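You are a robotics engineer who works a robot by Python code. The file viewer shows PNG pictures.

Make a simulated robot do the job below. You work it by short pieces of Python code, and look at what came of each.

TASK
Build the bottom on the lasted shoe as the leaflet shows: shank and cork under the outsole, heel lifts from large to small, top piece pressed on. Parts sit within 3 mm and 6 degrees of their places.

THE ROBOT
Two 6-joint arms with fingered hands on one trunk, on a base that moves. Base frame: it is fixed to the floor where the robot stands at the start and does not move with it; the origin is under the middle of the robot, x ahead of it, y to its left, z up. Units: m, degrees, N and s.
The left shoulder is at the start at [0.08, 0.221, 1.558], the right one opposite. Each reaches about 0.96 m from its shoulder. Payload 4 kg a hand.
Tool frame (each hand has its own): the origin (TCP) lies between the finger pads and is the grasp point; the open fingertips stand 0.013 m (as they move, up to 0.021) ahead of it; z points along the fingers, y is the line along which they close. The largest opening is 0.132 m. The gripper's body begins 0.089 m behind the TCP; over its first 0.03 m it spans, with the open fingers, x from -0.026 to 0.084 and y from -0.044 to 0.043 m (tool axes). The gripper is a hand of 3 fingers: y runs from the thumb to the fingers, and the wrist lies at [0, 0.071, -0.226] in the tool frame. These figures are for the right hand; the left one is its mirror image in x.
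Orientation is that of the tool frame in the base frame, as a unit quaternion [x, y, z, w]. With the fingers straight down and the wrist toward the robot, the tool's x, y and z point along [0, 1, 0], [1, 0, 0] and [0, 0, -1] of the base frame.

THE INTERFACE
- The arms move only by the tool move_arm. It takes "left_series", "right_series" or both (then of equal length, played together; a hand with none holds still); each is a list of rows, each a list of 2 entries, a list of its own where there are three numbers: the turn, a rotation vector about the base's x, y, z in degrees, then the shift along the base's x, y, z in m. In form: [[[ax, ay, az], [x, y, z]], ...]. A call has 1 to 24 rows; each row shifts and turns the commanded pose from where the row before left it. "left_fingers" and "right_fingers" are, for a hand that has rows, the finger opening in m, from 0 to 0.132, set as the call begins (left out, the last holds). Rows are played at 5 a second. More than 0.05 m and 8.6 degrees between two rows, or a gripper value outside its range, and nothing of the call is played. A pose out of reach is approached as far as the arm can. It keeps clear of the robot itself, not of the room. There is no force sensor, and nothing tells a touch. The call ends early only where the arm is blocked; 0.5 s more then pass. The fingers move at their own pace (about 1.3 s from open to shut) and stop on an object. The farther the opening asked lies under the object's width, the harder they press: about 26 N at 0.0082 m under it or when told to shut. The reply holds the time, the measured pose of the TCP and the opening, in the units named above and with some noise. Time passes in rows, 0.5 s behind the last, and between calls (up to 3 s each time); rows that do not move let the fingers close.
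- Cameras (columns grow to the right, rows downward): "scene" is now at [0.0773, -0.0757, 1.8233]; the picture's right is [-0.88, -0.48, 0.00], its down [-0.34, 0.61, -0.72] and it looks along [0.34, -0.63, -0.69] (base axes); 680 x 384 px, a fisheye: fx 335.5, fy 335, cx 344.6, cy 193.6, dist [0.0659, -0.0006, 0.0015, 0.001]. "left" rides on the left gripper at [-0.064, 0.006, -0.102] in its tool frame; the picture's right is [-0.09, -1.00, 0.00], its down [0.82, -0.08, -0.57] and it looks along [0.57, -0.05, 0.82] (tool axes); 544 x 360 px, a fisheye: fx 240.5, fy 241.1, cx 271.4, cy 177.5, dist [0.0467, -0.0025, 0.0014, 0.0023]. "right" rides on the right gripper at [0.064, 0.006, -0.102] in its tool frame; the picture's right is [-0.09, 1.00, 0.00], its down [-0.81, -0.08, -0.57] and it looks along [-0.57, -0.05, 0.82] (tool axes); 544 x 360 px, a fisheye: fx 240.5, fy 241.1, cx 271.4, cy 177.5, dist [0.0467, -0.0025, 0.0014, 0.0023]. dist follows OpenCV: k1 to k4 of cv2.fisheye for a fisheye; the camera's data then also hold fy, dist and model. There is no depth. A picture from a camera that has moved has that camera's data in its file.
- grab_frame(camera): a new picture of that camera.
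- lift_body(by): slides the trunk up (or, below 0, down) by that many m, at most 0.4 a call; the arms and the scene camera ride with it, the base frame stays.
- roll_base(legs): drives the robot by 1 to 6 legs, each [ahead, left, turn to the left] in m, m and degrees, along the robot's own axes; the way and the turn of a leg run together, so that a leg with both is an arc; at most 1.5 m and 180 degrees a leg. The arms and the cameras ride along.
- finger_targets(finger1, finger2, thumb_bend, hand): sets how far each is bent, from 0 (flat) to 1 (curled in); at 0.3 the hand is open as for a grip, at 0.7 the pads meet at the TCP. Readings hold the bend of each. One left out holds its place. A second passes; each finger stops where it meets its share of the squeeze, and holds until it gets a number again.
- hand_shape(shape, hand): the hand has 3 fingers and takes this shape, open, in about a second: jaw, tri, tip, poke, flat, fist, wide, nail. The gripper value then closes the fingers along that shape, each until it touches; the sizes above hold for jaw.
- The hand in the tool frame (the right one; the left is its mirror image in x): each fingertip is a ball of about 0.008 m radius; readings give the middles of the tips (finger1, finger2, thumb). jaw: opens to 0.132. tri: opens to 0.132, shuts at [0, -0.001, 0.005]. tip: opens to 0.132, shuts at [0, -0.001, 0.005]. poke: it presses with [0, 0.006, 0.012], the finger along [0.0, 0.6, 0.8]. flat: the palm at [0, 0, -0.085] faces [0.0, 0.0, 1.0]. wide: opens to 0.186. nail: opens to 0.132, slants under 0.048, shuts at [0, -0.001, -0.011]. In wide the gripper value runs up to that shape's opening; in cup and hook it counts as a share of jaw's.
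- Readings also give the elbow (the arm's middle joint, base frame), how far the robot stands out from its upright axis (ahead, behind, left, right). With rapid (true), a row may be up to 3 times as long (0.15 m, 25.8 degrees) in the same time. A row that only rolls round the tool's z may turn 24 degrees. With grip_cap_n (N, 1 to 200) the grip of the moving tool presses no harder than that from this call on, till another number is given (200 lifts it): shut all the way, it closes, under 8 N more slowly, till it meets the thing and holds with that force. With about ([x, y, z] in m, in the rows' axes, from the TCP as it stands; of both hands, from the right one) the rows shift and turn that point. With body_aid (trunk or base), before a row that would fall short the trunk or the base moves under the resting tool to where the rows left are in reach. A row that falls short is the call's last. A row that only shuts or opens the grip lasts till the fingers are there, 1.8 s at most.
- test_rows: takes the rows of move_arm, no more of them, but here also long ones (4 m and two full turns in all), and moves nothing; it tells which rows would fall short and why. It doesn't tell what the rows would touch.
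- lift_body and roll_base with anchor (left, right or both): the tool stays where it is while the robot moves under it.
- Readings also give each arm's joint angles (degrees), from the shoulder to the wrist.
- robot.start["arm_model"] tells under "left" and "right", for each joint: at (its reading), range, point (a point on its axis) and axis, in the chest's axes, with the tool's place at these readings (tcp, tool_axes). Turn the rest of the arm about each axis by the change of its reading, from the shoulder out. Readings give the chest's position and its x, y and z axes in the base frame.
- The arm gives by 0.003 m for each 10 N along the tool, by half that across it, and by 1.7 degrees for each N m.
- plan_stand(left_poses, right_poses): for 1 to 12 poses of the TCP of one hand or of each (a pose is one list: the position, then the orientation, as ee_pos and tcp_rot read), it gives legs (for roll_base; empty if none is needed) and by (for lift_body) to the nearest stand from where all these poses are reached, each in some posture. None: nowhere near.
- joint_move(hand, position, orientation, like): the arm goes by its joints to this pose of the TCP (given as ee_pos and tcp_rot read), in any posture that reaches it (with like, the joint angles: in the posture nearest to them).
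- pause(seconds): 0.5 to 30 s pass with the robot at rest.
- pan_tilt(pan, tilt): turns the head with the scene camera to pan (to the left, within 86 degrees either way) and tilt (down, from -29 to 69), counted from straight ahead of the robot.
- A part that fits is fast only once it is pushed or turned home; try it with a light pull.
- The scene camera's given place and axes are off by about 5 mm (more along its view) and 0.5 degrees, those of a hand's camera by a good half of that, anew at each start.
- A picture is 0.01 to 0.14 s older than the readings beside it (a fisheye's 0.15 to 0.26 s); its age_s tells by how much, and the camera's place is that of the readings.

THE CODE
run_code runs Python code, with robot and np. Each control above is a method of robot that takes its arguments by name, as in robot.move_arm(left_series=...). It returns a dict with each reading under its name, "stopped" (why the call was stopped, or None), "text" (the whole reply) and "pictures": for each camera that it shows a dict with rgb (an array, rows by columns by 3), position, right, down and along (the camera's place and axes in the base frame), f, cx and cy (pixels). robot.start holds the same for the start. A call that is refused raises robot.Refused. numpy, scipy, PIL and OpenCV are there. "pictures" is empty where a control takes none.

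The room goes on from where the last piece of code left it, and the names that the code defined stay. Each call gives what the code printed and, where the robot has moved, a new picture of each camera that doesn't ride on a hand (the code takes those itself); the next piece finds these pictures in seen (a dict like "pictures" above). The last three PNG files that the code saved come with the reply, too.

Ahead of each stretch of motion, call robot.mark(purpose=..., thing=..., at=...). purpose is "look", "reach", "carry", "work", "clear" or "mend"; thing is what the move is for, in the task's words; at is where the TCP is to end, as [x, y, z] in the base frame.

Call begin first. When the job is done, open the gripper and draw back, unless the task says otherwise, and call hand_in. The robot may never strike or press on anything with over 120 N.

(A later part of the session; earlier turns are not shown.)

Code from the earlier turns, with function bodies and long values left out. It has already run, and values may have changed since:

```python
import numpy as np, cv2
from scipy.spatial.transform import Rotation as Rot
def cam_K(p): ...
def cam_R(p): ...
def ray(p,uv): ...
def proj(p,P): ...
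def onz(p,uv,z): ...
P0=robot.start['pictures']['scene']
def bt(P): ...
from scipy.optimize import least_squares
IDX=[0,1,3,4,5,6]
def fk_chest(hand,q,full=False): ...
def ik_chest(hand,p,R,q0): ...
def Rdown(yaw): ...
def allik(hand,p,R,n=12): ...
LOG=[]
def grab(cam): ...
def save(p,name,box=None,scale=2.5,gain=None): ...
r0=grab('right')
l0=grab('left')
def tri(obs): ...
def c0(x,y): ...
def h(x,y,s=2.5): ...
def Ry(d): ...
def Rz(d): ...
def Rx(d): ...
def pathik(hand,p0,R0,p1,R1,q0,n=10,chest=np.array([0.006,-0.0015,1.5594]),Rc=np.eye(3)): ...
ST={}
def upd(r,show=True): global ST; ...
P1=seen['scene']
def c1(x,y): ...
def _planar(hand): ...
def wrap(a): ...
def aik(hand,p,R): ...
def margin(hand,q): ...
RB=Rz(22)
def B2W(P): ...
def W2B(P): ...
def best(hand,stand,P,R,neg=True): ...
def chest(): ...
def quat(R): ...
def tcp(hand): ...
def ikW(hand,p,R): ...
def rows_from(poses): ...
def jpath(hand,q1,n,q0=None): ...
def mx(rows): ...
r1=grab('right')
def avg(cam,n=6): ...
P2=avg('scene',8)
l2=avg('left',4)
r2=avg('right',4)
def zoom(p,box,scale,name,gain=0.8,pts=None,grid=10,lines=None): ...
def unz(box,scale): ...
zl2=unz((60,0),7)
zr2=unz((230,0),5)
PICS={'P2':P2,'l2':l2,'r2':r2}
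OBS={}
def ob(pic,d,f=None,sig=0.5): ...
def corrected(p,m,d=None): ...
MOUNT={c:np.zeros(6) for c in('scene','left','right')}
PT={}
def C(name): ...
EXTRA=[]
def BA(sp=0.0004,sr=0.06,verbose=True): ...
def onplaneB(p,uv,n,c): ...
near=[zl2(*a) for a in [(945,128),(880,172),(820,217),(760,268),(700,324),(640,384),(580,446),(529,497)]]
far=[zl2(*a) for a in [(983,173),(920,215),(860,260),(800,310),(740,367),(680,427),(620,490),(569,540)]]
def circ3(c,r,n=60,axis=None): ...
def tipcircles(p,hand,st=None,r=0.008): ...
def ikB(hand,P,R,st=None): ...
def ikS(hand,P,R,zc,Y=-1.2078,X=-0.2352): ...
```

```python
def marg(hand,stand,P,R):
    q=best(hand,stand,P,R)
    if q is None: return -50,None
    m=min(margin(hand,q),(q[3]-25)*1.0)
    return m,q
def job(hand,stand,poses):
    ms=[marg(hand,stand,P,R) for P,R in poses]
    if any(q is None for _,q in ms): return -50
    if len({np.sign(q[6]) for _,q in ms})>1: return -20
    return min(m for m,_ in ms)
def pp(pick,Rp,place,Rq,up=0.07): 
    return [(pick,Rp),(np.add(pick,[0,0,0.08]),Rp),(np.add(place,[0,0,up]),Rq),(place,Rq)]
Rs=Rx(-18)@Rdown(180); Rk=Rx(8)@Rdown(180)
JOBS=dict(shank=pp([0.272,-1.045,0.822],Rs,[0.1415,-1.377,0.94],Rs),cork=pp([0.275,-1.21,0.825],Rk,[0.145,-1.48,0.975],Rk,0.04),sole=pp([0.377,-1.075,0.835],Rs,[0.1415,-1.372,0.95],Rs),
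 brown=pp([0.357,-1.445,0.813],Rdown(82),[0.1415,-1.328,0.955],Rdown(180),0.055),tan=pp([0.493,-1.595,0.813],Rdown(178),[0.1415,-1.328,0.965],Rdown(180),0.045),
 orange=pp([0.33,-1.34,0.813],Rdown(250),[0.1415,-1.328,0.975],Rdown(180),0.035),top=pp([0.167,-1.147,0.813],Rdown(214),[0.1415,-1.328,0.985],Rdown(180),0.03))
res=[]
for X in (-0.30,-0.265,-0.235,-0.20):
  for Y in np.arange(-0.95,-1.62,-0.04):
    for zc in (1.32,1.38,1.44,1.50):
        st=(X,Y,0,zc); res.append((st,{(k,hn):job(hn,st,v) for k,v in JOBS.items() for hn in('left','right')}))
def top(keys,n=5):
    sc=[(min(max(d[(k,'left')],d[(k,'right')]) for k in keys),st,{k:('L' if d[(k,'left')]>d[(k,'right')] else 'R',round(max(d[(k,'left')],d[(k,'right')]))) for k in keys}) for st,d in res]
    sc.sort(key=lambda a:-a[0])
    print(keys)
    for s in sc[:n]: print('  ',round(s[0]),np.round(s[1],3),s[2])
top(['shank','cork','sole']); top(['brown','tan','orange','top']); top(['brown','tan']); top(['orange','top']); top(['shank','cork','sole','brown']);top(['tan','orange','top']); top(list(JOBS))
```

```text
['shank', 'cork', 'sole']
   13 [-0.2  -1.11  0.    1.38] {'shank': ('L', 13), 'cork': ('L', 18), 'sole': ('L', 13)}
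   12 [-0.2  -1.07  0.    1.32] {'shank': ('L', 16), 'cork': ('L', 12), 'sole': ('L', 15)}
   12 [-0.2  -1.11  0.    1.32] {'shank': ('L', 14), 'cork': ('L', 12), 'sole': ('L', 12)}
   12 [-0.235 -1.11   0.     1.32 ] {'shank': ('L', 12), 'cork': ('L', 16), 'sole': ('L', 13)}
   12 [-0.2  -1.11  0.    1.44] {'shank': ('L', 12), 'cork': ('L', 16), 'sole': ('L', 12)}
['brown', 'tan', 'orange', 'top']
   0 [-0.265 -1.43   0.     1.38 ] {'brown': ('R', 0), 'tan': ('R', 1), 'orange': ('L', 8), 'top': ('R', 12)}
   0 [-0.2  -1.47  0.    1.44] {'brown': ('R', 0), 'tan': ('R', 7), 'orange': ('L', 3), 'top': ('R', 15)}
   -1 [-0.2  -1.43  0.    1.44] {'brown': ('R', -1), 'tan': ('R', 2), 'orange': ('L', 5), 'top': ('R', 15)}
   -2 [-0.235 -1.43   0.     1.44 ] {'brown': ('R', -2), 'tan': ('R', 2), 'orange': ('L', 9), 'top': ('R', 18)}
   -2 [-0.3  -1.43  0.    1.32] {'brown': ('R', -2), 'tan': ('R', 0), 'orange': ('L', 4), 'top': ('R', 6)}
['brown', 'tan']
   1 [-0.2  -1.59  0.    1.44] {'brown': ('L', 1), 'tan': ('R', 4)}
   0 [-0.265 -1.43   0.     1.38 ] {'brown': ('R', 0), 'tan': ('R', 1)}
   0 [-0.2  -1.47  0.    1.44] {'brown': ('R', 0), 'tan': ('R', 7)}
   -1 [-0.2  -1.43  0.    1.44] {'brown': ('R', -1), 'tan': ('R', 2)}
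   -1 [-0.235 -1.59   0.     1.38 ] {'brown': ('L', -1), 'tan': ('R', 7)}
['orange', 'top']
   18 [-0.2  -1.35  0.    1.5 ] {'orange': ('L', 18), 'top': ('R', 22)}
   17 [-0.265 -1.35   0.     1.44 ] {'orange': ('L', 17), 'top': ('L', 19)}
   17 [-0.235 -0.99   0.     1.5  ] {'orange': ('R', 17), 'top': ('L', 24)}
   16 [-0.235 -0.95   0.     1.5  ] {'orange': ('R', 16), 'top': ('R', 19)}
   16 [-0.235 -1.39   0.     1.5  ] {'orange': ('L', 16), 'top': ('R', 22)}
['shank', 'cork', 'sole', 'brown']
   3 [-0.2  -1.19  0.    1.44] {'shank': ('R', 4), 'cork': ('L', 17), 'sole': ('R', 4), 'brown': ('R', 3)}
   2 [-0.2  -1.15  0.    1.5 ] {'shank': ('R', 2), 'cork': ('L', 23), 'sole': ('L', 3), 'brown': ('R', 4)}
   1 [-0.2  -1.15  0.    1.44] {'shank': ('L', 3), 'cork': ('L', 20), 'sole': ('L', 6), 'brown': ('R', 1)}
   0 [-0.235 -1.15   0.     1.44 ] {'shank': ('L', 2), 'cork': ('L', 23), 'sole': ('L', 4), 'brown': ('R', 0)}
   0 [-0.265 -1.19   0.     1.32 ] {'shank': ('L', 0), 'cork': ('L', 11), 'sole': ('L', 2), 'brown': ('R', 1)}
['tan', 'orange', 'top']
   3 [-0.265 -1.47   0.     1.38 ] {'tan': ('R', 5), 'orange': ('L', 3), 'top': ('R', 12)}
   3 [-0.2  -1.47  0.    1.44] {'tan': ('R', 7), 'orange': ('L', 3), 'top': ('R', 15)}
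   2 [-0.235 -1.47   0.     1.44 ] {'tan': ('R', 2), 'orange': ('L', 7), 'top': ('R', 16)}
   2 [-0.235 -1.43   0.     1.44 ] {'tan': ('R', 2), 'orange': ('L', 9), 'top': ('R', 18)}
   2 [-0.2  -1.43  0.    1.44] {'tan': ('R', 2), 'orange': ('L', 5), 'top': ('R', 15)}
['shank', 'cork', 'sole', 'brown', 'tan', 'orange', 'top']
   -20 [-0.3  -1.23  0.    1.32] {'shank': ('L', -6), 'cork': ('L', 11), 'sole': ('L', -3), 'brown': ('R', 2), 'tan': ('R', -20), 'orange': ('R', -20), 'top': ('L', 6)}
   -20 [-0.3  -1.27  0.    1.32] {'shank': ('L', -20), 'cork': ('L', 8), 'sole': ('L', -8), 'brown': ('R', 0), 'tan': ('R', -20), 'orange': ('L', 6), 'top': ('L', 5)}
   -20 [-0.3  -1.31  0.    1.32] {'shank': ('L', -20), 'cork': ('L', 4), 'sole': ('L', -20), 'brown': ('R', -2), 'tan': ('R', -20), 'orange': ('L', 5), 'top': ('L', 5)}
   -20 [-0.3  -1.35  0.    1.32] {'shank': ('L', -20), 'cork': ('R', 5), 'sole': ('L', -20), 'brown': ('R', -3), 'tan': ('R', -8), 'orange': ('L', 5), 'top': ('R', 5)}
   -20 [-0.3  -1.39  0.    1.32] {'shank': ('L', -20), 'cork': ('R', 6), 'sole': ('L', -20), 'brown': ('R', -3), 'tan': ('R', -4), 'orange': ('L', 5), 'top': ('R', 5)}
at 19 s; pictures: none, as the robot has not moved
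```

```python
for cam,old in(('left',l2),('right',r2),('scene',P2)):
    for i in range(2):
        r=robot.grab_frame(camera=cam); p=r['pictures'][cam]; print(cam,p['position'],p['along'],p['age_s'],old['position'],np.abs(p['rgb']-old['rgb']).mean())
print(r['text'])
from scipy.interpolate import CubicSpline,PchipInterpolator
def smooth_path(way,n=None,vmax=0.04,wmax=7.5,ease=True):
    # way: list of (P,R) in bench frame; smooth curve through them, sampled in n steps
    P=np.array([w[0] for w in way],float); R0=way[0][1]
    rv=np.array([Rot.from_matrix(w[1]@R0.T).as_rotvec() for w in way])
    seg=np.maximum(np.linalg.norm(np.diff(P,axis=0),axis=1)/vmax,np.degrees(np.linalg.norm(np.diff(rv,axis=0),axis=1))/wmax)+1e-6
    u=np.r_[0,np.cumsum(seg)]; f=PchipInterpolator(u,np.c_[P,rv])
    def samp(n):
        w=np.ones(n)
        if ease and n>=4: w[0]=w[-1]=0.5
        if ease and n>=8: w[0]=w[-1]=0.35; w[1]=w[-2]=0.75
        s=np.r_[0,np.cumsum(w)]/w.sum()*u[-1]
        return [(v[:3],Rot.from_rotvec(v[3:]).as_matrix()@R0) for v in f(s)]
    if n: return samp(n)
    n=max(1,int(np.ceil(u[-1]-1e-3)))
    while True:
        ps=samp(n); a,b=mx(rows_from(ps))
        if a<=min(8.5,wmax*1.15) and b<=min(0.049,vmax*1.25): return ps
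        n+=1
def tcpB(hand): P,R=tcp(hand); return W2B(P),RB.T@R
def toW(ps): return [(B2W(p),RB@R) for p,R in ps]
def plan(left=None,right=None,start=None,**kw):
    ways={k:[(start or {}).get(k) or tcpB(k)]+[(np.array(p,float),R) for p,R in v] for k,v in(('left',left),('right',right)) if v}
    n=max(len(smooth_path(w,**kw))-1 for w in ways.values()); out={}
    for k,w in ways.items():
        ps=smooth_path(w,n=n,**kw); qs=[ikW(k,*a) for a in toW(ps)]
        ms=[-99 if q is None else margin(k,q) for q in qs]
        out[k+'_series']=rows_from(toW(ps))
        print(k,'rows',n,'max',np.round(mx(out[k+'_series']),3),'min margin',round(min(ms),1),'end q',None if qs[-1] is None else qs[-1].round(0))
    return out
def test(pl): print(robot.test_rows(**pl)['text'])
Rr=Rx(12)@Rdown(115)
print(ikS('right',[0.02,-1.76,1.10],Rr,1.44,Y=-1.11,X=-0.22))
```

```text
left [ 0.524  -0.7636  1.2143] [ 0.8024  0.0298 -0.5961] 0.213 [ 0.524  -0.7636  1.2143] 3.733483966503268
left [ 0.524  -0.7636  1.2143] [ 0.8024  0.0298 -0.5961] 0.213 [ 0.524  -0.7636  1.2143] 3.0068550857843137
right [ 0.7551 -1.4741  1.2207] [ 0.61    0.4573 -0.6471] 0.215 [ 0.7551 -1.4741  1.2207] 6.264867153458606
right [ 0.7551 -1.4741  1.2207] [ 0.61    0.4573 -0.6471] 0.215 [ 0.7551 -1.4741  1.2207] 3.7142254731753814
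scene [ 0.3385 -1.1781  1.6914] [ 0.5683  0.148  -0.8094] 0.209 [ 0.3385 -1.1781  1.6914] 0.6480435240502451
scene [ 0.3385 -1.1781  1.6914] [ 0.5683  0.148  -0.8094] 0.209 [ 0.3385 -1.1781  1.6914] 0.647915549683415
taken
([73, 22, 115, 8, -108, 179], -7)
at 19 s; pictures: none, as the robot has not moved
```

```python
def roll_to(XB,YB,turn=0):
    x,y,hd=ST['robot x, y, heading']; d=Rz(-hd)@(B2W([XB,YB,0])-np.array([x,y,0]))
    r=upd(robot.roll_base(legs=[[float(d[0]),float(d[1]),turn]])); print('base B',W2B([*ST['robot x, y, heading'][:2],0])); return r
robot.mark(purpose='reach',thing='shank',at=(tcp('left')[0]+B2W([0.01,0.1,0])).round(3).tolist())
r=roll_to(-0.222,-1.105)
l3=avg('left',4); r3=avg('right',4); P3=avg('scene',4); PICS.update(l3=l3,r3=r3,P3=P3)
print(tcpB('left')[0],tcpB('right')[0])
Rs=Rx(-18)@Rdown(180)
pl=plan(left=[([0.272,-1.045,0.822]-0.11*Rs[:,2],Rs)],right=[([0.15,-1.70,1.13],Ry(-8)@Rdown(92)),([-0.03,-1.80,1.10],Rdown(68))]); test(pl)
zoom(r3,(230,0,544,230),5,'b.png')
```

```text
stopped: None | t 20.9 | base [0.2073, -1.1061, 22.7] | chest [0.211, -1.109, 1.4396]
  left [0.5894, -0.6595, 1.1379] [0.979, -0.107, 0.152, -0.087] w 0.1316 q [-1.8, 9.5, 0.0, 135.5, -33.7, -98.0, -136.5]
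  right [0.7994, -1.3224, 1.1375] [-0.4, 0.907, -0.006, 0.133] w 0.1321 q [25.0, 10.8, 0.0, 137.0, -20.1, -101.7, -147.3]
base B [-0.2221 -1.1032  0.    ]
[ 0.2994 -0.8323  1.1379] [ 0.2458 -1.5256  1.1375]
left rows 11 max [6.356 0.03 ] min margin 7.6 end q [ -10.   -3.    0.  112.    8.  -66. -164.]
right rows 11 max [5.529 0.047] min margin 9.7 end q [  72.   21.    0.  116.  -26. -103. -152.]
every row is in reach
left fingertips at the last pose, as now bent (base frame): [[0.56, -0.853, 0.917], [0.568, -0.874, 0.924], [0.702, -0.807, 0.922]]
right fingertips at the last pose, as now bent (base frame): [[0.634, -1.605, 1.095], [0.658, -1.605, 1.095], [0.646, -1.754, 1.097]]
at 21 s; pictures: scene, b.png
```

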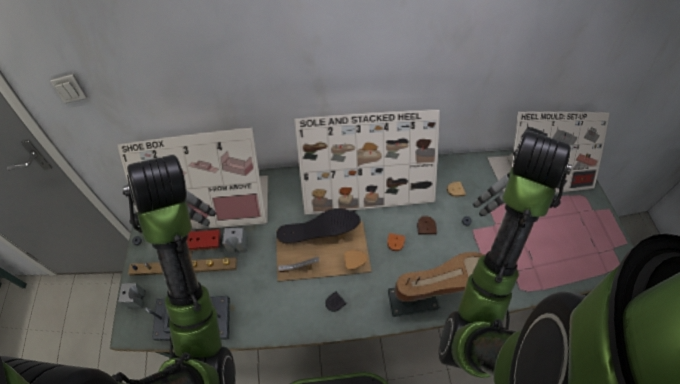

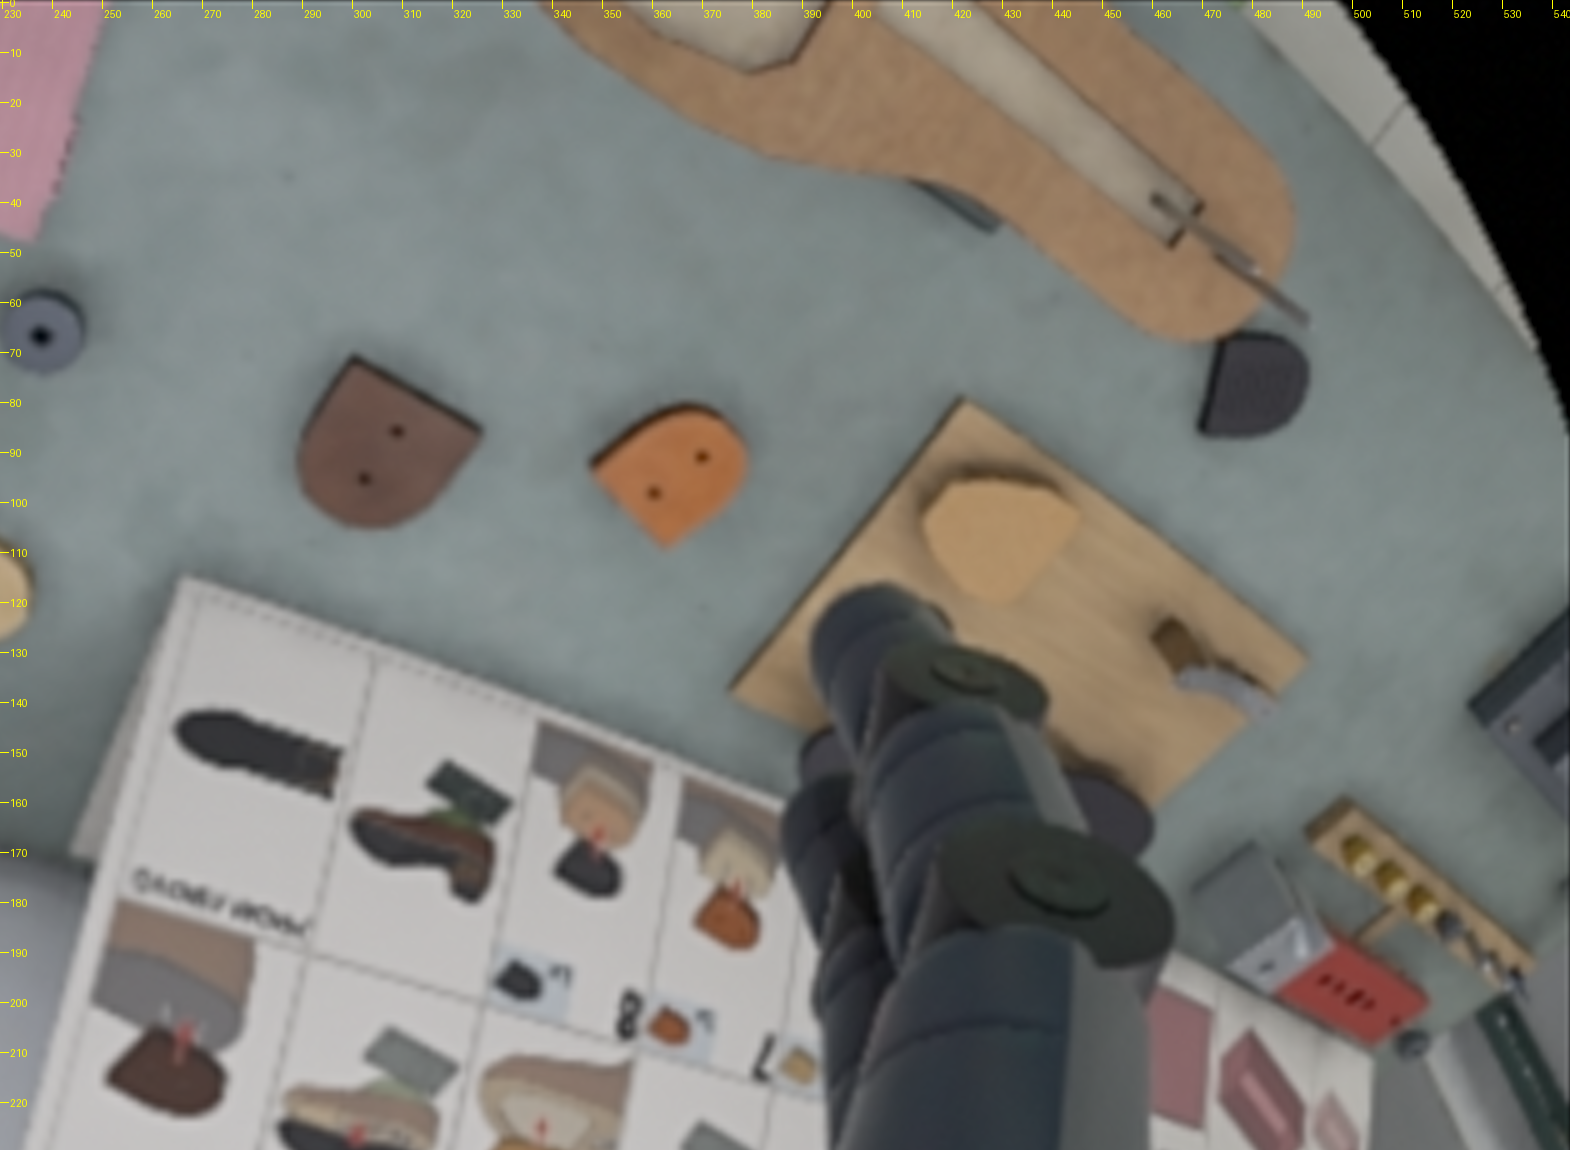

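```python
r1['cam']='right'; P1['cam']='scene'; P0['cam']='scene'
for nm,a,b in(('die pin',c1(527,1080),h(187,70,2)),('brass',c1(321,1042),h(224,154,2)),('block',c1(240,930),h(203,195,2))):
    X,e=tri([(C(P1),a),(C(r1),b)]); print(nm,W2B(X),e)
ob('r3',dict(nut=(42,336,.3),brH1=(397,431,.3),brH0=(364,479,.3),brCl=(483,431),brCr=(355,359),orH0=(702,457,.3),orH1=(654,493,.3),lfBR=(185,576,1),trNR=(962,397,.7),trNL=(1309,660,1),pin0t=(1306,321,.7),pin1t=(1253,269,.7),pin1b=(1155,198,.7),tpA=(1203,434,.7),pink=(33,238)),zr2) if 'r3' in PICS else None
zoom(l3,(0,0,544,230),3,'a.png')
```

```text
die pin [ 0.1528 -0.8425  0.8786] [0.0057, 0.0057]
brass [ 0.249  -0.7865  0.8998] [0.0017, 0.0017]
block [ 0.5816 -1.0745  0.6066] [0.0019, 0.0019]
at 21 s; pictures: a.png
```

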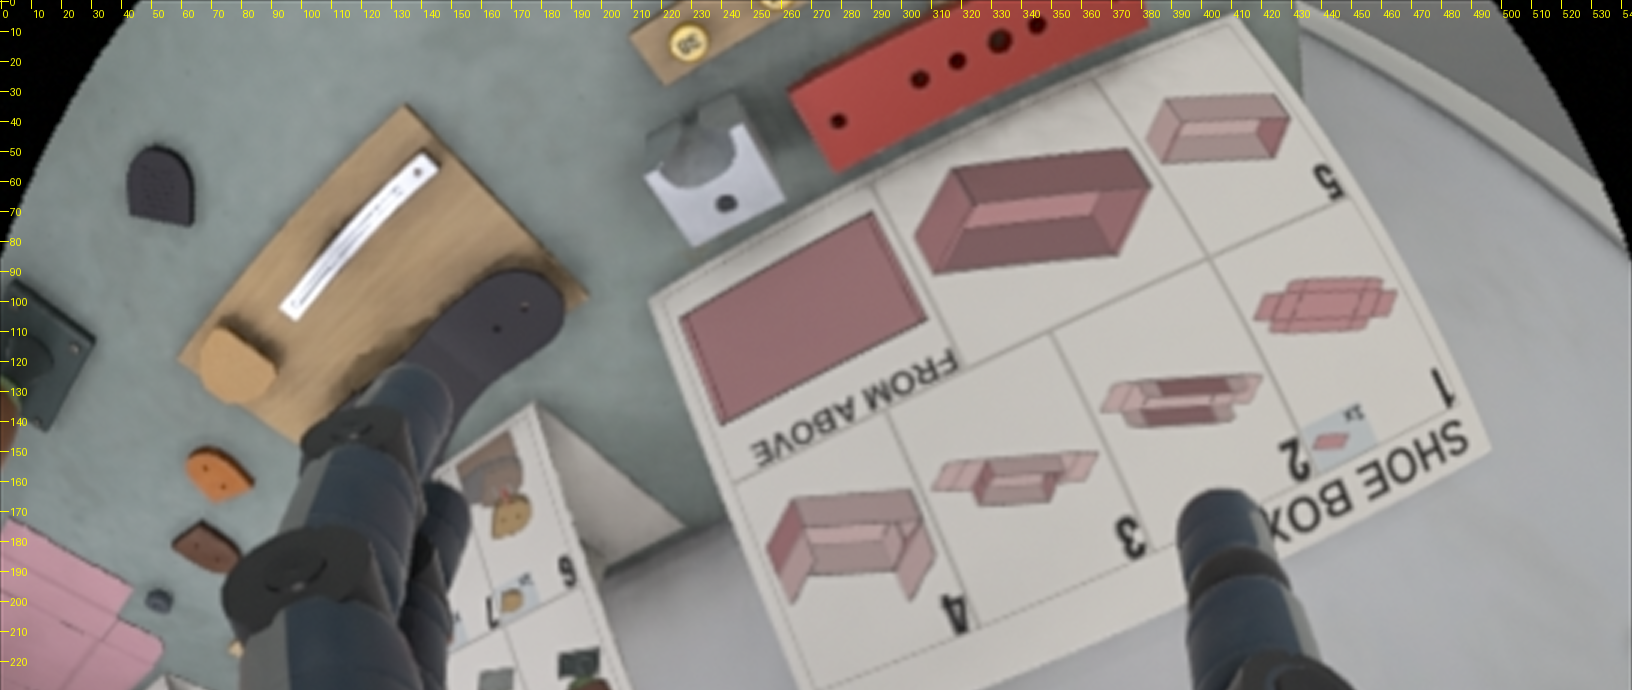

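```python
RD=[]  # readings paired with camera poses
def go(pl,**kw):
    r=upd(robot.move_arm(**pl,**kw))
    for hnd in('left','right'):
        if hnd+'_series' in pl: print('  B',hnd,tcpB(hnd)[0],ST[hnd+'_fingertips'])
    return r
def mark(purpose,thing,PB): robot.mark(purpose=purpose,thing=thing,at=B2W(PB).round(3).tolist())
mark('reach','shank',[0.272,-1.045,0.822])
r=go(pl,left_fingers=0.045)
l4=avg('left',6); PICS['l4']=l4
zoom(l4,(0,0,544,360),3,'a.png',grid=20,lines=tipcircles(C('l4'),'left'))
```

```text
stopped: None | t 23.8 | base [0.2074, -1.106, 22.7] | chest [0.2106, -1.1086, 1.4401]
  left [0.632, -0.8342, 0.9258] [0.818, -0.553, 0.132, 0.089] w 0.0448 q [-9.5, -3.6, 0.0, 112.9, 8.8, -66.7, -164.8]
  right [0.6461, -1.681, 1.0999] [-0.003, 1.0, -0.002, 0.002] w 0.1321 q [72.5, 20.3, 0.0, 116.6, -25.1, -102.6, -153.1]
  B left [ 0.2735 -1.0102  0.9258] [[-0.0127, 0.0313, 0.0052], [0.0121, 0.0309, 0.0047], [-0.0005, -0.0312, 0.004]]
  B right [-0.0307 -1.8006  1.0999] [[0.0118, 0.0745, 0.0052], [-0.0116, 0.0739, 0.005], [-0.0001, -0.0747, 0.0044]]
at 24 s; pictures: scene, a.png
```

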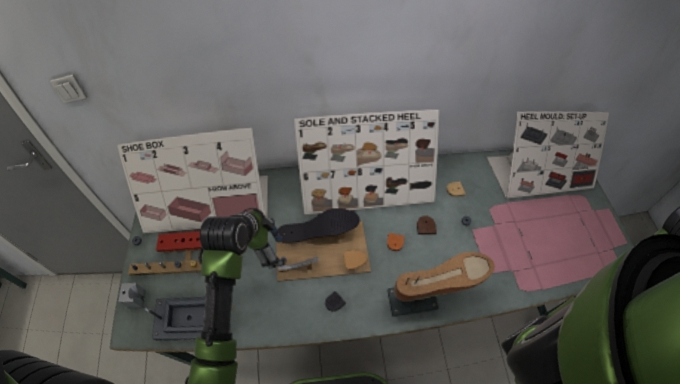

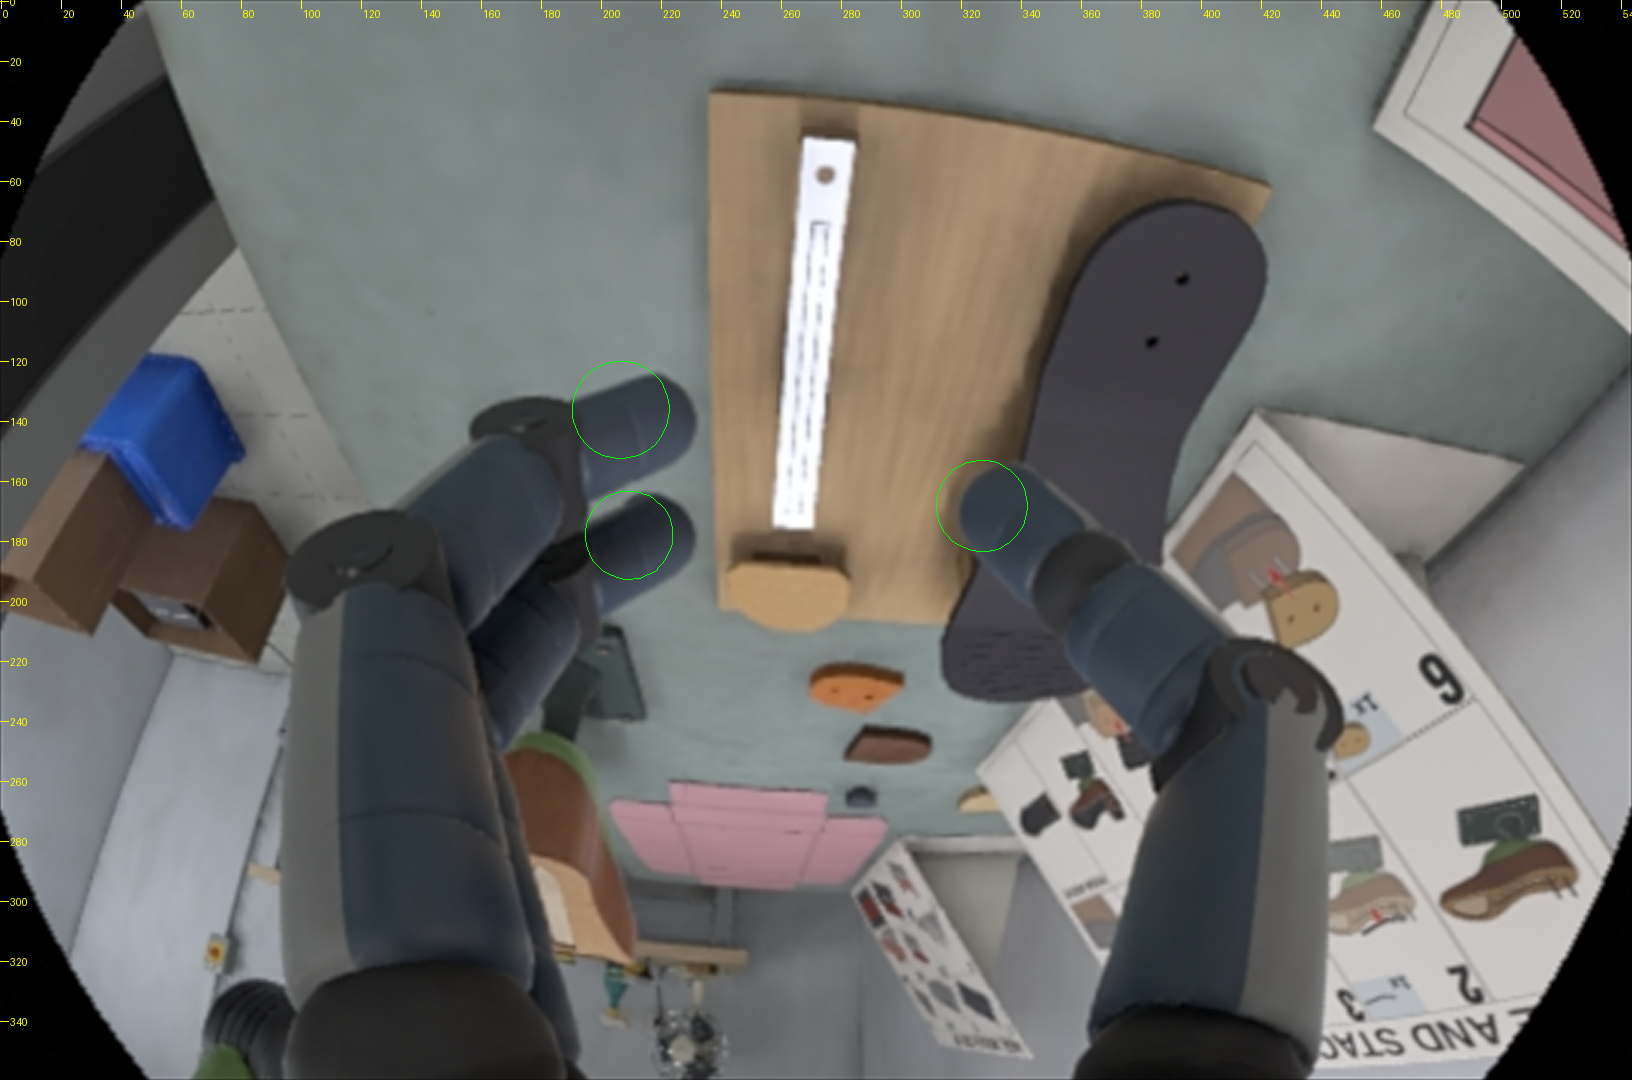

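```python
from scipy import ndimage as ndi
def gray(p): return np.asarray(p['rgb'],float).mean(2)
def blob(p,uv,r=4,ch=None,sign=-1,it=3):
    g=gray(p) if ch is None else np.asarray(p['rgb'],float)@np.array(ch,float)
    u,v=uv
    for _ in range(it):
        xs,ys=np.meshgrid(np.arange(-r-1,r+1.01,0.25),np.arange(-r-1,r+1.01,0.25)); rr=np.hypot(xs,ys)
        val=ndi.map_coordinates(g,[v+ys,u+xs],order=3 if False else 1)
        bg=np.median(val[(rr>r-0.5)&(rr<r+0.7)]); w=np.clip(sign*(val-bg),0,None)*(rr<r); w=np.clip(w-0.25*w.max(),0,None)
        u+=(w*xs).sum()/w.sum(); v+=(w*ys).sum()/w.sum()
    return np.array([u,v])
def edge_pts(p,pts,nrm,L=3,ch=None,sign=None):
    # sub-pixel edge along normals; returns points and strength
    a=np.asarray(p['rgb'],float); s=np.arange(-L,L+0.01,0.1); out=[];st=[]
    pts=np.atleast_2d(pts); nrm=np.broadcast_to(nrm,pts.shape)
    X=pts[:,None,0]+s[None]*nrm[:,None,0]; Y=pts[:,None,1]+s[None]*nrm[:,None,1]
    if ch is None: V=np.stack([ndi.map_coordinates(a[...,c],[Y,X],order=3,mode='nearest') for c in range(3)],-1)
    else: V=ndi.map_coordinates(a@np.array(ch,float),[Y,X],order=3,mode='nearest')[...,None]
    D=ndi.gaussian_filter1d(V,5,axis=1,order=1,mode='nearest')*10
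    G=np.linalg.norm(D,axis=2) if sign is None else sign*D.sum(2)
    i=np.argmax(G[:,3:-3],1)+3; st=G[np.arange(len(i)),i]
    return pts+s[i][:,None]*nrm,st
def line_fit(p,a,b,L=2.5,n=12,ch=None,t0=0.12,t1=0.88):
    a=np.array(a,float); b=np.array(b,float); d=(b-a)/np.linalg.norm(b-a); nr=np.array([-d[1],d[0]])
    q,st=edge_pts(p,a+np.linspace(t0,t1,n)[:,None]*(b-a),nr,L,ch)
    vx,vy,x0,y0=cv2.fitLine(q.astype(np.float32),cv2.DIST_HUBER,0.3,0.01,0.01).ravel(); return np.array([x0,y0]),np.array([vx,vy])
def isect(l1,l2):
    t=np.linalg.solve(np.array([l1[1],-l2[1]]).T,l2[0]-l1[0]); return l1[0]+t[0]*l1[1]
def corner(p,c,a,b,L=2.5):
    return isect(line_fit(p,c,a,L,t0=0.25,t1=1),line_fit(p,c,b,L,t0=0.25,t1=1))
def tipfit(p,c,r,a0,a1,L=4):
    for it in range(2):
        t=np.radians(np.linspace(a0,a1,25)); nr=np.c_[np.cos(t),np.sin(t)]; q,st=edge_pts(p,np.array(c)+r*nr,nr,L if it==0 else 2.5)
        s=least_squares(lambda x:np.r_[np.hypot(*(q-x[:2]).T)-x[2],(x[2]-r)*1.0],[*c,r],loss='soft_l1',f_scale=0.4); c=s.x[:2]
    return c,s.x[2],q
z4=unz((0,0),3)
tf=[tipfit(l4,z4(648,420),15.5,-80,75),tipfit(l4,z4(652,538),14.7,-80,75),tipfit(l4,z4(1006,510),15,110,280)]
print([(t[0],t[1]) for t in tf])
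zoom(l4,(180,100,360,210),8,'a.png',gain=0.6,pts=np.vstack([t[2] for t in tf]+[t[0] for t in tf]))
zoom(l4,(230,20,430,250),6,'b.png')
```

```text
[(array([215.5159, 140.276 ]), np.float64(16.121746308094757)), (array([216.5946, 178.9815]), np.float64(14.686048436442409)), (array([335.8073, 171.5624]), np.float64(16.418911987338227))]
at 24 s; pictures: a.png, b.png
```

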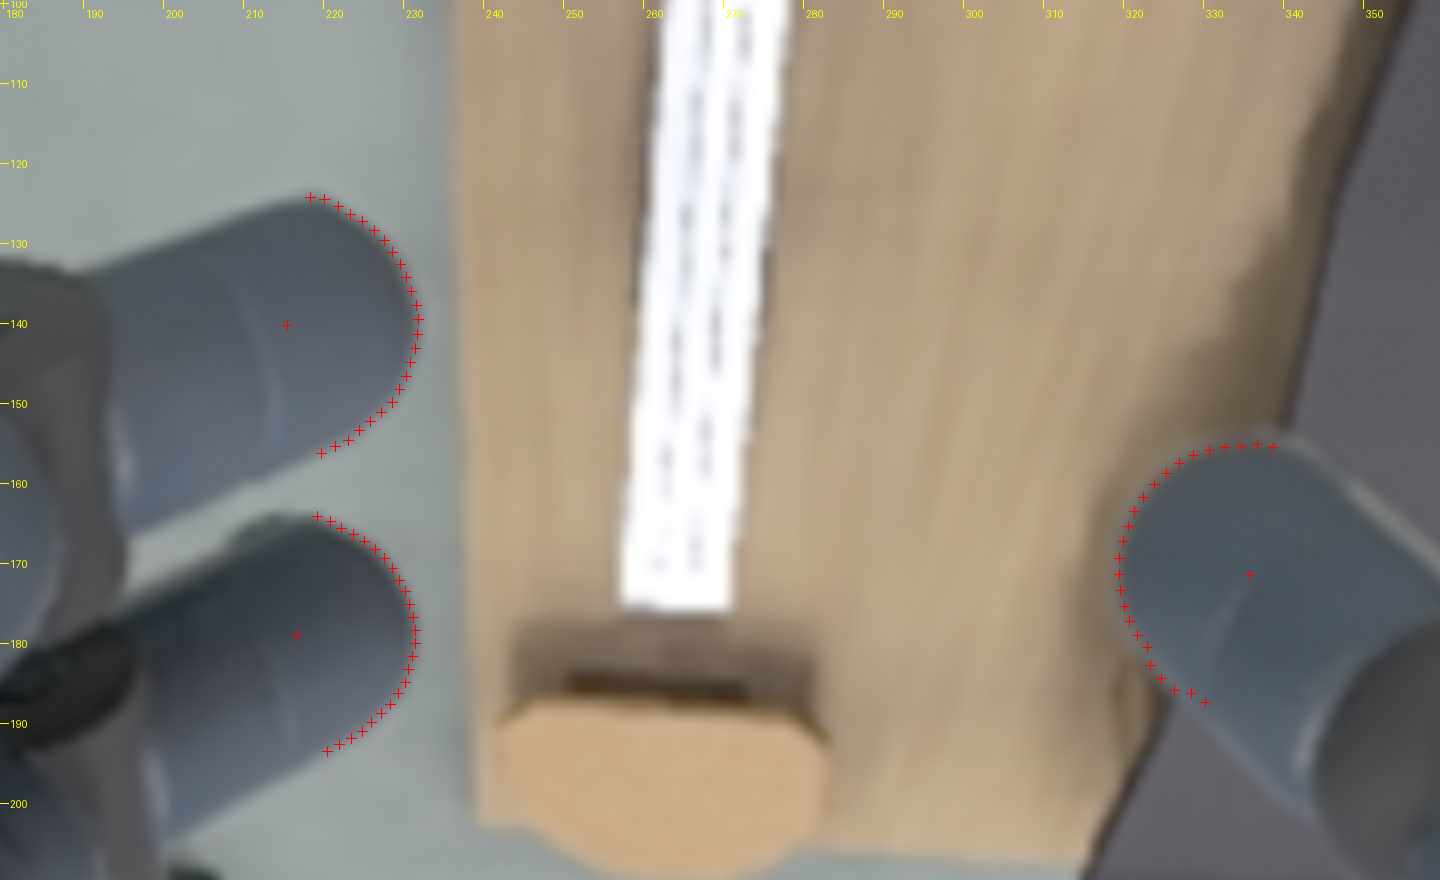

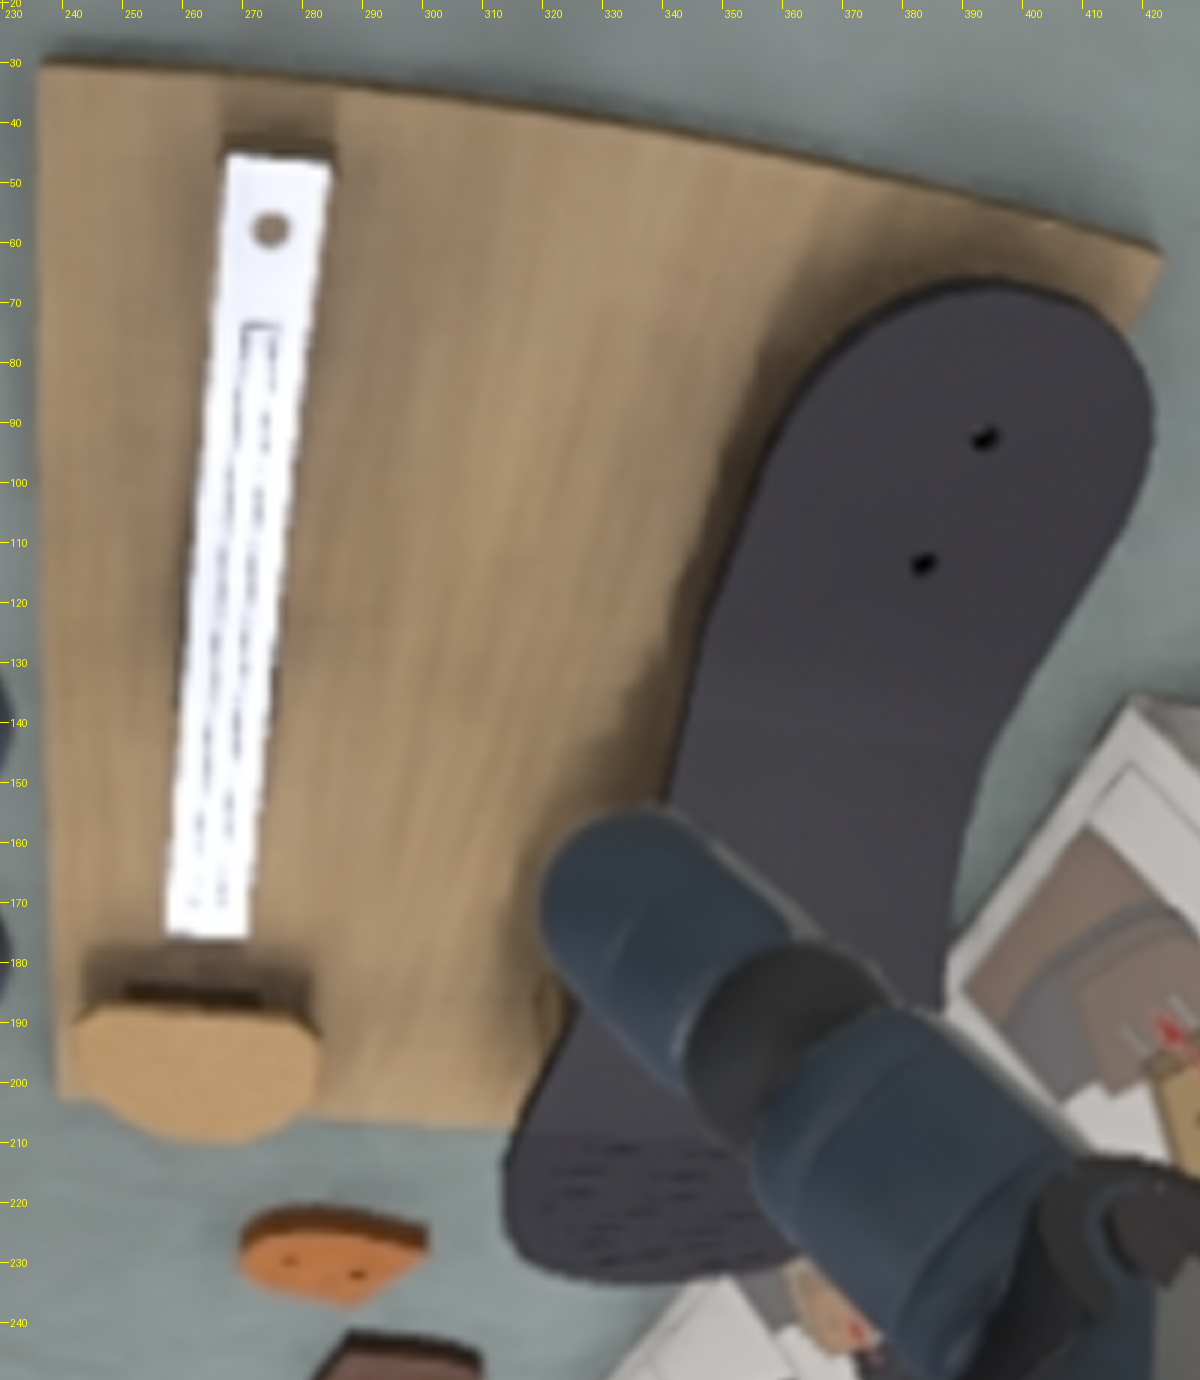

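```python
NOM={}
def nominal():
    for hnd in('left','right'):
        T=[];Rr_=[];seenk=set()
        for cam,p in LOG:
            if cam==hnd and 'st' in p and p['st']['clock'] not in seenk:
                seenk.add(p['st']['clock']); P=np.array(p['st'][hnd+'_ee_pos']); R=Rot.from_quat(p['st'][hnd+'_tcp_rot']).as_matrix()
                T.append(R.T@(p['position']-P)); Rr_.append(R.T@cam_R(p))
        m=Rot.from_matrix(np.array(Rr_)).mean()
        NOM[hnd]=(np.mean(T,0),m.as_matrix()); print(hnd,len(T),np.mean(T,0),np.std(T,0),np.degrees((Rot.from_matrix(np.array(Rr_))*m.inv()).as_rotvec()).std(0))
r0['st']={k:v for k,v in robot.start.items() if k!='pictures'}; l0['st']=r0['st']; l0['cam']='left'; r0['cam']='right'
nominal()
def toolcam(hnd,m=None):
    t,R=NOM[hnd]; p=dict(PICS['l2']); p['position']=t; p['right'],p['down'],p['along']=R.T
    return corrected(p,MOUNT[hnd] if m is None else m)
TIPS=[]  # (hand, point in tool frame, uv, sigma)
def addtips(name,hnd,arcs=None,sig=1.0,which=(0,1,2)):
    p=PICS[name]; out=[]
    for i in which:
        t=np.array(p['st'][hnd+'_fingertips'][i]); tc=toolcam(hnd); c=proj(tc,t)[0]; rr=np.linalg.norm(proj(tc,circ3(t,0.008,axis=t-tc['position']))-c,axis=1).mean()
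        a=arcs[i]; cc,r_,q=tipfit(p,c,rr,*a); out.append(q); TIPS.append((hnd,t,cc,sig)); print(name,i,t,cc,cc-c,round(r_,1),round(rr,1))
    return np.vstack(out)
for i in range(3): TIPS.append(('left',np.array(l4['st']['left_fingertips'][i]),tf[i][0],1.0))
EXTRA[:]=[lambda X,M:np.concatenate([(proj(toolcam(hn,M[hn]),t)[0]-uv)/s for hn,t,uv,s in TIPS])]
z4b=unz((230,20),6)
def shank_feats(name,c0n,c0f,c1n,c1f,H,rH=5,pre='sh'):
    p=PICS[name]; c0n,c0f,c1n,c1f=[np.array(c,float) for c in(c0n,c0f,c1n,c1f)]; d={}
    e0=line_fit(p,c0n,c0f,t0=.2,t1=.8); e1=line_fit(p,c1n,c1f,t0=.2,t1=.8)
    for k,c,o,e in(('0n',c0n,c1n,e0),('0f',c0f,c1f,e0),('1n',c1n,c0n,e1),('1f',c1f,c0f,e1)):
        d[pre+k]=tuple(isect(e,line_fit(p,c,c+(o-c)*0.16,t0=.15,t1=1)))+(0.5,)
    d[pre+'H']=tuple(blob(p,H,rH))+(0.2,); ob(name,d); return d
print(shank_feats('l4',z4b(226,153),z4b(333,162),z4b(165,935),z4b(248,940),z4b(270,230)))
ob('l4',dict(soH0=tuple(blob(l4,z4b(985,437),3.5))+(.5,),soH1=tuple(blob(l4,z4b(923,564),3.5))+(.4,),orH0=tuple(blob(l4,z4b(290,1261),2.5))+(.4,),orH1=tuple(blob(l4,z4b(358,1274),2.5))+(.4,)))
ob('l4',dict(trNL=(37,64,.7),trFL=(1165,255,1),trNR=(56,1098,.7),lfBL=(1133,695,1)),z4b)
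ob('l4',dict(pink=(828,794,1),brCl=(866,729,1)),z4)
z3=unz((0,0),3)
ob('l3',dict(shH=tuple(blob(l3,z3(418,172),2.5))+(.25,),soH1=tuple(blob(l3,z3(497,328),2.5))+(.3,),soH0=tuple(blob(l3,z3(525,308),2.5))+(.5,),orH0=tuple(blob(l3,z3(206,467),2))+(.4,),orH1=tuple(blob(l3,z3(220,486),2))+(.4,)))
ob('l3',dict(trNL=(406,103,1),trNR=(177,358,1),trFL=(591,297,1),lfBL=(534,402,1),tpA=(192,224,1),tpB=(129,214,1),pink=(135,588,1)),z3)
BA()
```

```text
left 4 [-0.0632  0.0056 -0.1016] [0.0006 0.0002 0.0006] [0.0553 0.0658 0.0699]
right 3 [ 0.0636  0.0058 -0.1019] [0.0007 0.0006 0.0003] [0.0542 0.0132 0.0523]
{'sh0n': (np.float32(267.65244), np.float32(45.4376), 0.5), 'sh0f': (np.float32(284.63083), np.float32(46.826527), 0.5), 'sh1n': (np.float32(256.84473), np.float32(175.29512), 0.5), 'sh1f': (np.float32(270.31873), np.float32(175.96397), 0.5), 'shH': (np.float64(274.70737631667606), np.float64(57.88769224899569), 0.2)}
cost 60.02698966144438 dof 133
scene mm [5.7 3.2 8. ] deg [-0.3   0.38 -0.72] +- [3.8 3.7 2.7] [0.23 0.23 0.18]
left mm [-3.3 -3.3  1.9] deg [0.1  0.29 0.1 ] +- [0.5 0.4 0.8] [0.14 0.17 0.11]
right mm [1.8 0.8 1.2] deg [-0.    0.05  0.21] +- [2.2 2.  1.9] [0.21 0.18 0.18]
boltNL  [ 0.1133 -1.2975  0.8126] +- [1.5 2.1 2.6] {'P2': 0.1, 'l2': 0.1}
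brCl    [ 0.3413 -1.4119  0.8023] +- [1.6 2.  2. ] {'P2': 0.5, 'l2': 0.4, 'l4': 0.1, 'r2': 0.1, 'r3': 0.3}
brCr    [ 0.3329 -1.4694  0.8046] +- [1.8 2.1 2.3] {'P2': 0.7, 'l2': 0.3, 'r2': 0.2, 'r3': 0.4}
brH0    [ 0.3771 -1.4454  0.8055] +- [2.  2.1 2.9] {'P2': 0.5, 'r2': 0.1, 'r3': 0.0}
brH1    [ 0.3523 -1.4433  0.8072] +- [1.6 2.  1.9] {'P2': 0.4, 'l2': 0.2, 'r2': 0.1, 'r3': 0.1}
ckFL    [ 0.2948 -1.1803  0.8225] +- [2.3 2.9 4.8] {'P2': 0.5, 'l2': 0.3}
ckNL    [ 0.2474 -1.182   0.8223] +- [2.  2.8 4.5] {'P2': 0.1, 'l2': 0.0}
cvA     [ 0.1585 -1.5121  0.9695] +- [1.7 2.5 3.4] {'P2': 0.9, 'r2': 0.2}
cvB     [ 0.1362 -1.5122  0.968 ] +- [1.6 2.5 3.3] {'P2': 0.5, 'r2': 0.1}
lfBL    [ 0.4497 -1.0751  0.8022] +- [2.8 2.5 3.6] {'P2': 0.3, 'l2': 0.5, 'l3': 0.5, 'l4': 0.5}
lfBR    [ 0.4466 -1.4951  0.8078] +- [4.7 2.6 6.3] {'P2': 0.3, 'r2': 0.1, 'r3': 0.2}
nut     [ 0.3637 -1.5782  0.8096] +- [2.  2.3 2.2] {'P2': 0.1, 'l2': 0.2, 'r2': 0.1, 'r3': 0.1}
orH0    [ 0.3098 -1.333   0.8081] +- [1.2 1.8 1.5] {'P2': 0.2, 'l2': 0.1, 'l3': 0.3, 'l4': 0.2, 'r3': 0.1}
orH1    [ 0.3322 -1.3411  0.8079] +- [1.3 1.8 1.5] {'P2': 0.1, 'l2': 0.1, 'l3': 0.3, 'l4': 0.2, 'r3': 0.1}
pin0t   [ 0.1406 -1.3083  0.9767] +- [1.3 2.2 2.2] {'P2': 0.7, 'r2': 0.5, 'r3': 0.6}
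pin1b   [ 0.1406 -1.3333  0.9334] +- [1.3 2.1 2.4] {'P2': 0.4, 'r2': 0.2, 'r3': 0.1}
pin1t   [ 0.1406 -1.331   0.9757] +- [1.4 2.1 2.4] {'P2': 0.3, 'r2': 0.3, 'r3': 0.1}
pink    [ 0.3329 -1.5917  0.7988] +- [2.  2.3 2.4] {'P2': 0.1, 'l2': 0.2, 'l3': 0.9, 'l4': 0.4, 'r2': 0.4, 'r3': 0.5}
sh0f    [ 0.2769 -0.9916  0.8181] +- [0.7 1.3 2.9] {'P2': 0.1, 'l2': 0.2, 'l4': 0.1}
sh0n    [ 0.2639 -0.992   0.8178] +- [0.6 1.2 2.7] {'P2': 0.3, 'l2': 0.3, 'l4': 0.1}
sh1f    [ 0.2772 -1.109   0.8533] +- [0.8 1.6 1.6] {'P2': 0.7, 'l2': 0.4, 'l4': 0.1}
sh1n    [ 0.2637 -1.1083  0.8541] +- [0.7 1.5 1.5] {'P2': 0.4, 'l2': 0.1, 'l4': 0.0}
shH     [ 0.2703 -1.0023  0.8176] +- [0.5 1.1 2.1] {'l2': 0.0, 'l3': 0.3, 'l4': 0.1}
sl1f    [ 0.1473 -1.4393  0.9714] +- [1.5 2.3 2.4] {'P2': 0.6, 'r2': 0.3}
sl1n    [ 0.1336 -1.4372  0.97  ] +- [1.5 2.3 2.4] {'P2': 0.2, 'r2': 0.1}
soH0    [ 0.3757 -1.013   0.826 ] +- [1.5 1.5 2.6] {'l2': 0.1, 'l3': 0.5, 'l4': 0.2}
soH1    [ 0.3748 -1.0362  0.8268] +- [1.1 1.3 1.9] {'P2': 0.2, 'l2': 0.1, 'l3': 0.2, 'l4': 0.2}
tnCf    [ 0.5172 -1.6085  0.8081] +- [5.4 2.8 6. ] {'P2': 0.0, 'r2': 0.0}
tnCn    [ 0.4635 -1.6109  0.8076] +- [4.8 2.7 6. ] {'P2': 0.5, 'r2': 0.3}
tnH1    [ 0.4911 -1.5954  0.8077] +- [3.8 2.4 4.2] {'P2': 0.4, 'r2': 0.1}
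tpA     [ 0.1914 -1.1446  0.8046] +- [1.1 1.5 2.1] {'P2': 0.6, 'l2': 0.3, 'l3': 0.5, 'r3': 0.7}
tpB     [ 0.1534 -1.1701  0.8039] +- [1.2 1.7 2.5] {'P2': 0.2, 'l2': 0.1, 'l3': 0.4}
trFL    [ 0.4034 -0.9845  0.8065] +- [4.3 2.5 6.6] {'l2': 0.4, 'l3': 0.4, 'l4': 0.2}
trNL    [ 0.2373 -0.9862  0.8033] +- [0.8 1.1 2.4] {'P2': 0.5, 'l2': 0.2, 'l3': 0.6, 'l4': 0.1, 'r2': 0.2, 'r3': 0.3}
trNR    [ 0.2379 -1.2515  0.8024] +- [1.2 1.8 1.7] {'P2': 0.2, 'l2': 0.3, 'l3': 0.6, 'l4': 0.4, 'r2': 0.1, 'r3': 0.2}
at 24 s; pictures: none, as the robot has not moved
```

```python
def sm(t): t=np.clip(t,0,1); return t*t*(3-2*t)
def shprof(s,x): return x[0]+x[1]*sm((s-x[2])/x[3])   # s: distance from the hole toward the toe
def shank_pts(s,x,side,hole=None):
    hole=PT['shH'] if hole is None else hole
    return np.c_[hole[0]+x[4]+x[5]*s+side*x[6]/2,hole[1]-s,shprof(s,x)]
def fit_shank(names,x):
    for it in range(3):
        data=[]
        for nm in names:
            p=C(nm); s=np.linspace(-0.005,0.1,22)
            for side in(-1,1):
                uv=proj(p,B2W(shank_pts(s,x,side))); uv2=proj(p,B2W(shank_pts(s+0.001,x,side))); d=uv2-uv; d/=np.linalg.norm(d,axis=1)[:,None]; nr=np.c_[-d[:,1],d[:,0]]
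                inn=proj(p,B2W(shank_pts(s,x,0)))-uv; nr*=np.sign((nr*inn).sum(1))[:,None]
                q,st=edge_pts(p,uv,nr,2.2,ch=(-0.5,0,1.5),sign=1); ok=st>0.3*np.median(st)
                data.append((nm,p,side,s[ok],q[ok],nr[ok]))
        def f(v):
            res=[((proj(p,B2W(shank_pts(s,v,side)))-q)*nr).sum(1)-v[7+names.index(nm)] for nm,p,side,s,q,nr in data]
            return np.r_[np.concatenate(res)/0.3,(v[0]-PT['shH'][2])/0.0003,(shprof(PT['shH'][1]-PT['sh1n'][1],v)-(PT['sh1n'][2]+PT['sh1f'][2])/2)/0.0005,v[7:]/0.3]
        sol=least_squares(f,np.r_[x[:7],np.zeros(len(names))],loss='soft_l1',x_scale=0.001); x=sol.x
    print(x,np.std(sol.fun)); return x
XS=fit_shank(['l2','l3','l4','P2','P3'],np.array([0.8176,0.038,0.022,0.095,0,0,0.0135]))
s=np.arange(0,0.11,0.01); print(np.c_[s,PT['shH'][1]-s,shprof(s,XS),np.degrees(np.arctan((shprof(s+0.012,XS)-shprof(s-0.012,XS))/0.024))])
s=np.linspace(-0.01,0.106,30)
zoom(P3,(265,240,335,285),18,'a.png',lines=[proj(C('P3'),B2W(shank_pts(s,XS,sd))) for sd in(-1,1)])
zoom(l2,(120,5,210,85),12,'b.png',lines=[proj(C('l2'),B2W(shank_pts(s,XS,sd))) for sd in(-1,1)])
```

```text
[ 0.817   0.0795  0.0171  0.1873  0.0001  0.003   0.0131  0.1234  0.1286  0.1235 -0.2976 -0.5273] 1.1477219039651803
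[[ 0.     -1.0023  0.817   0.    ]
 [ 0.01   -1.0123  0.817   0.3881]
 [ 0.02   -1.0223  0.8171  3.4229]
 [ 0.03   -1.0323  0.8181  9.1027]
 [ 0.04   -1.0423  0.8203 15.1179]
 [ 0.05   -1.0523  0.8235 20.081 ]
 [ 0.06   -1.0623  0.8276 24.0595]
 [ 0.07   -1.0723  0.8325 27.1515]
 [ 0.08   -1.0823  0.8379 29.4549]
 [ 0.09   -1.0923  0.8438 31.0517]
 [ 0.1    -1.1023  0.85   32.0026]]
at 24 s; pictures: a.png, b.png
```

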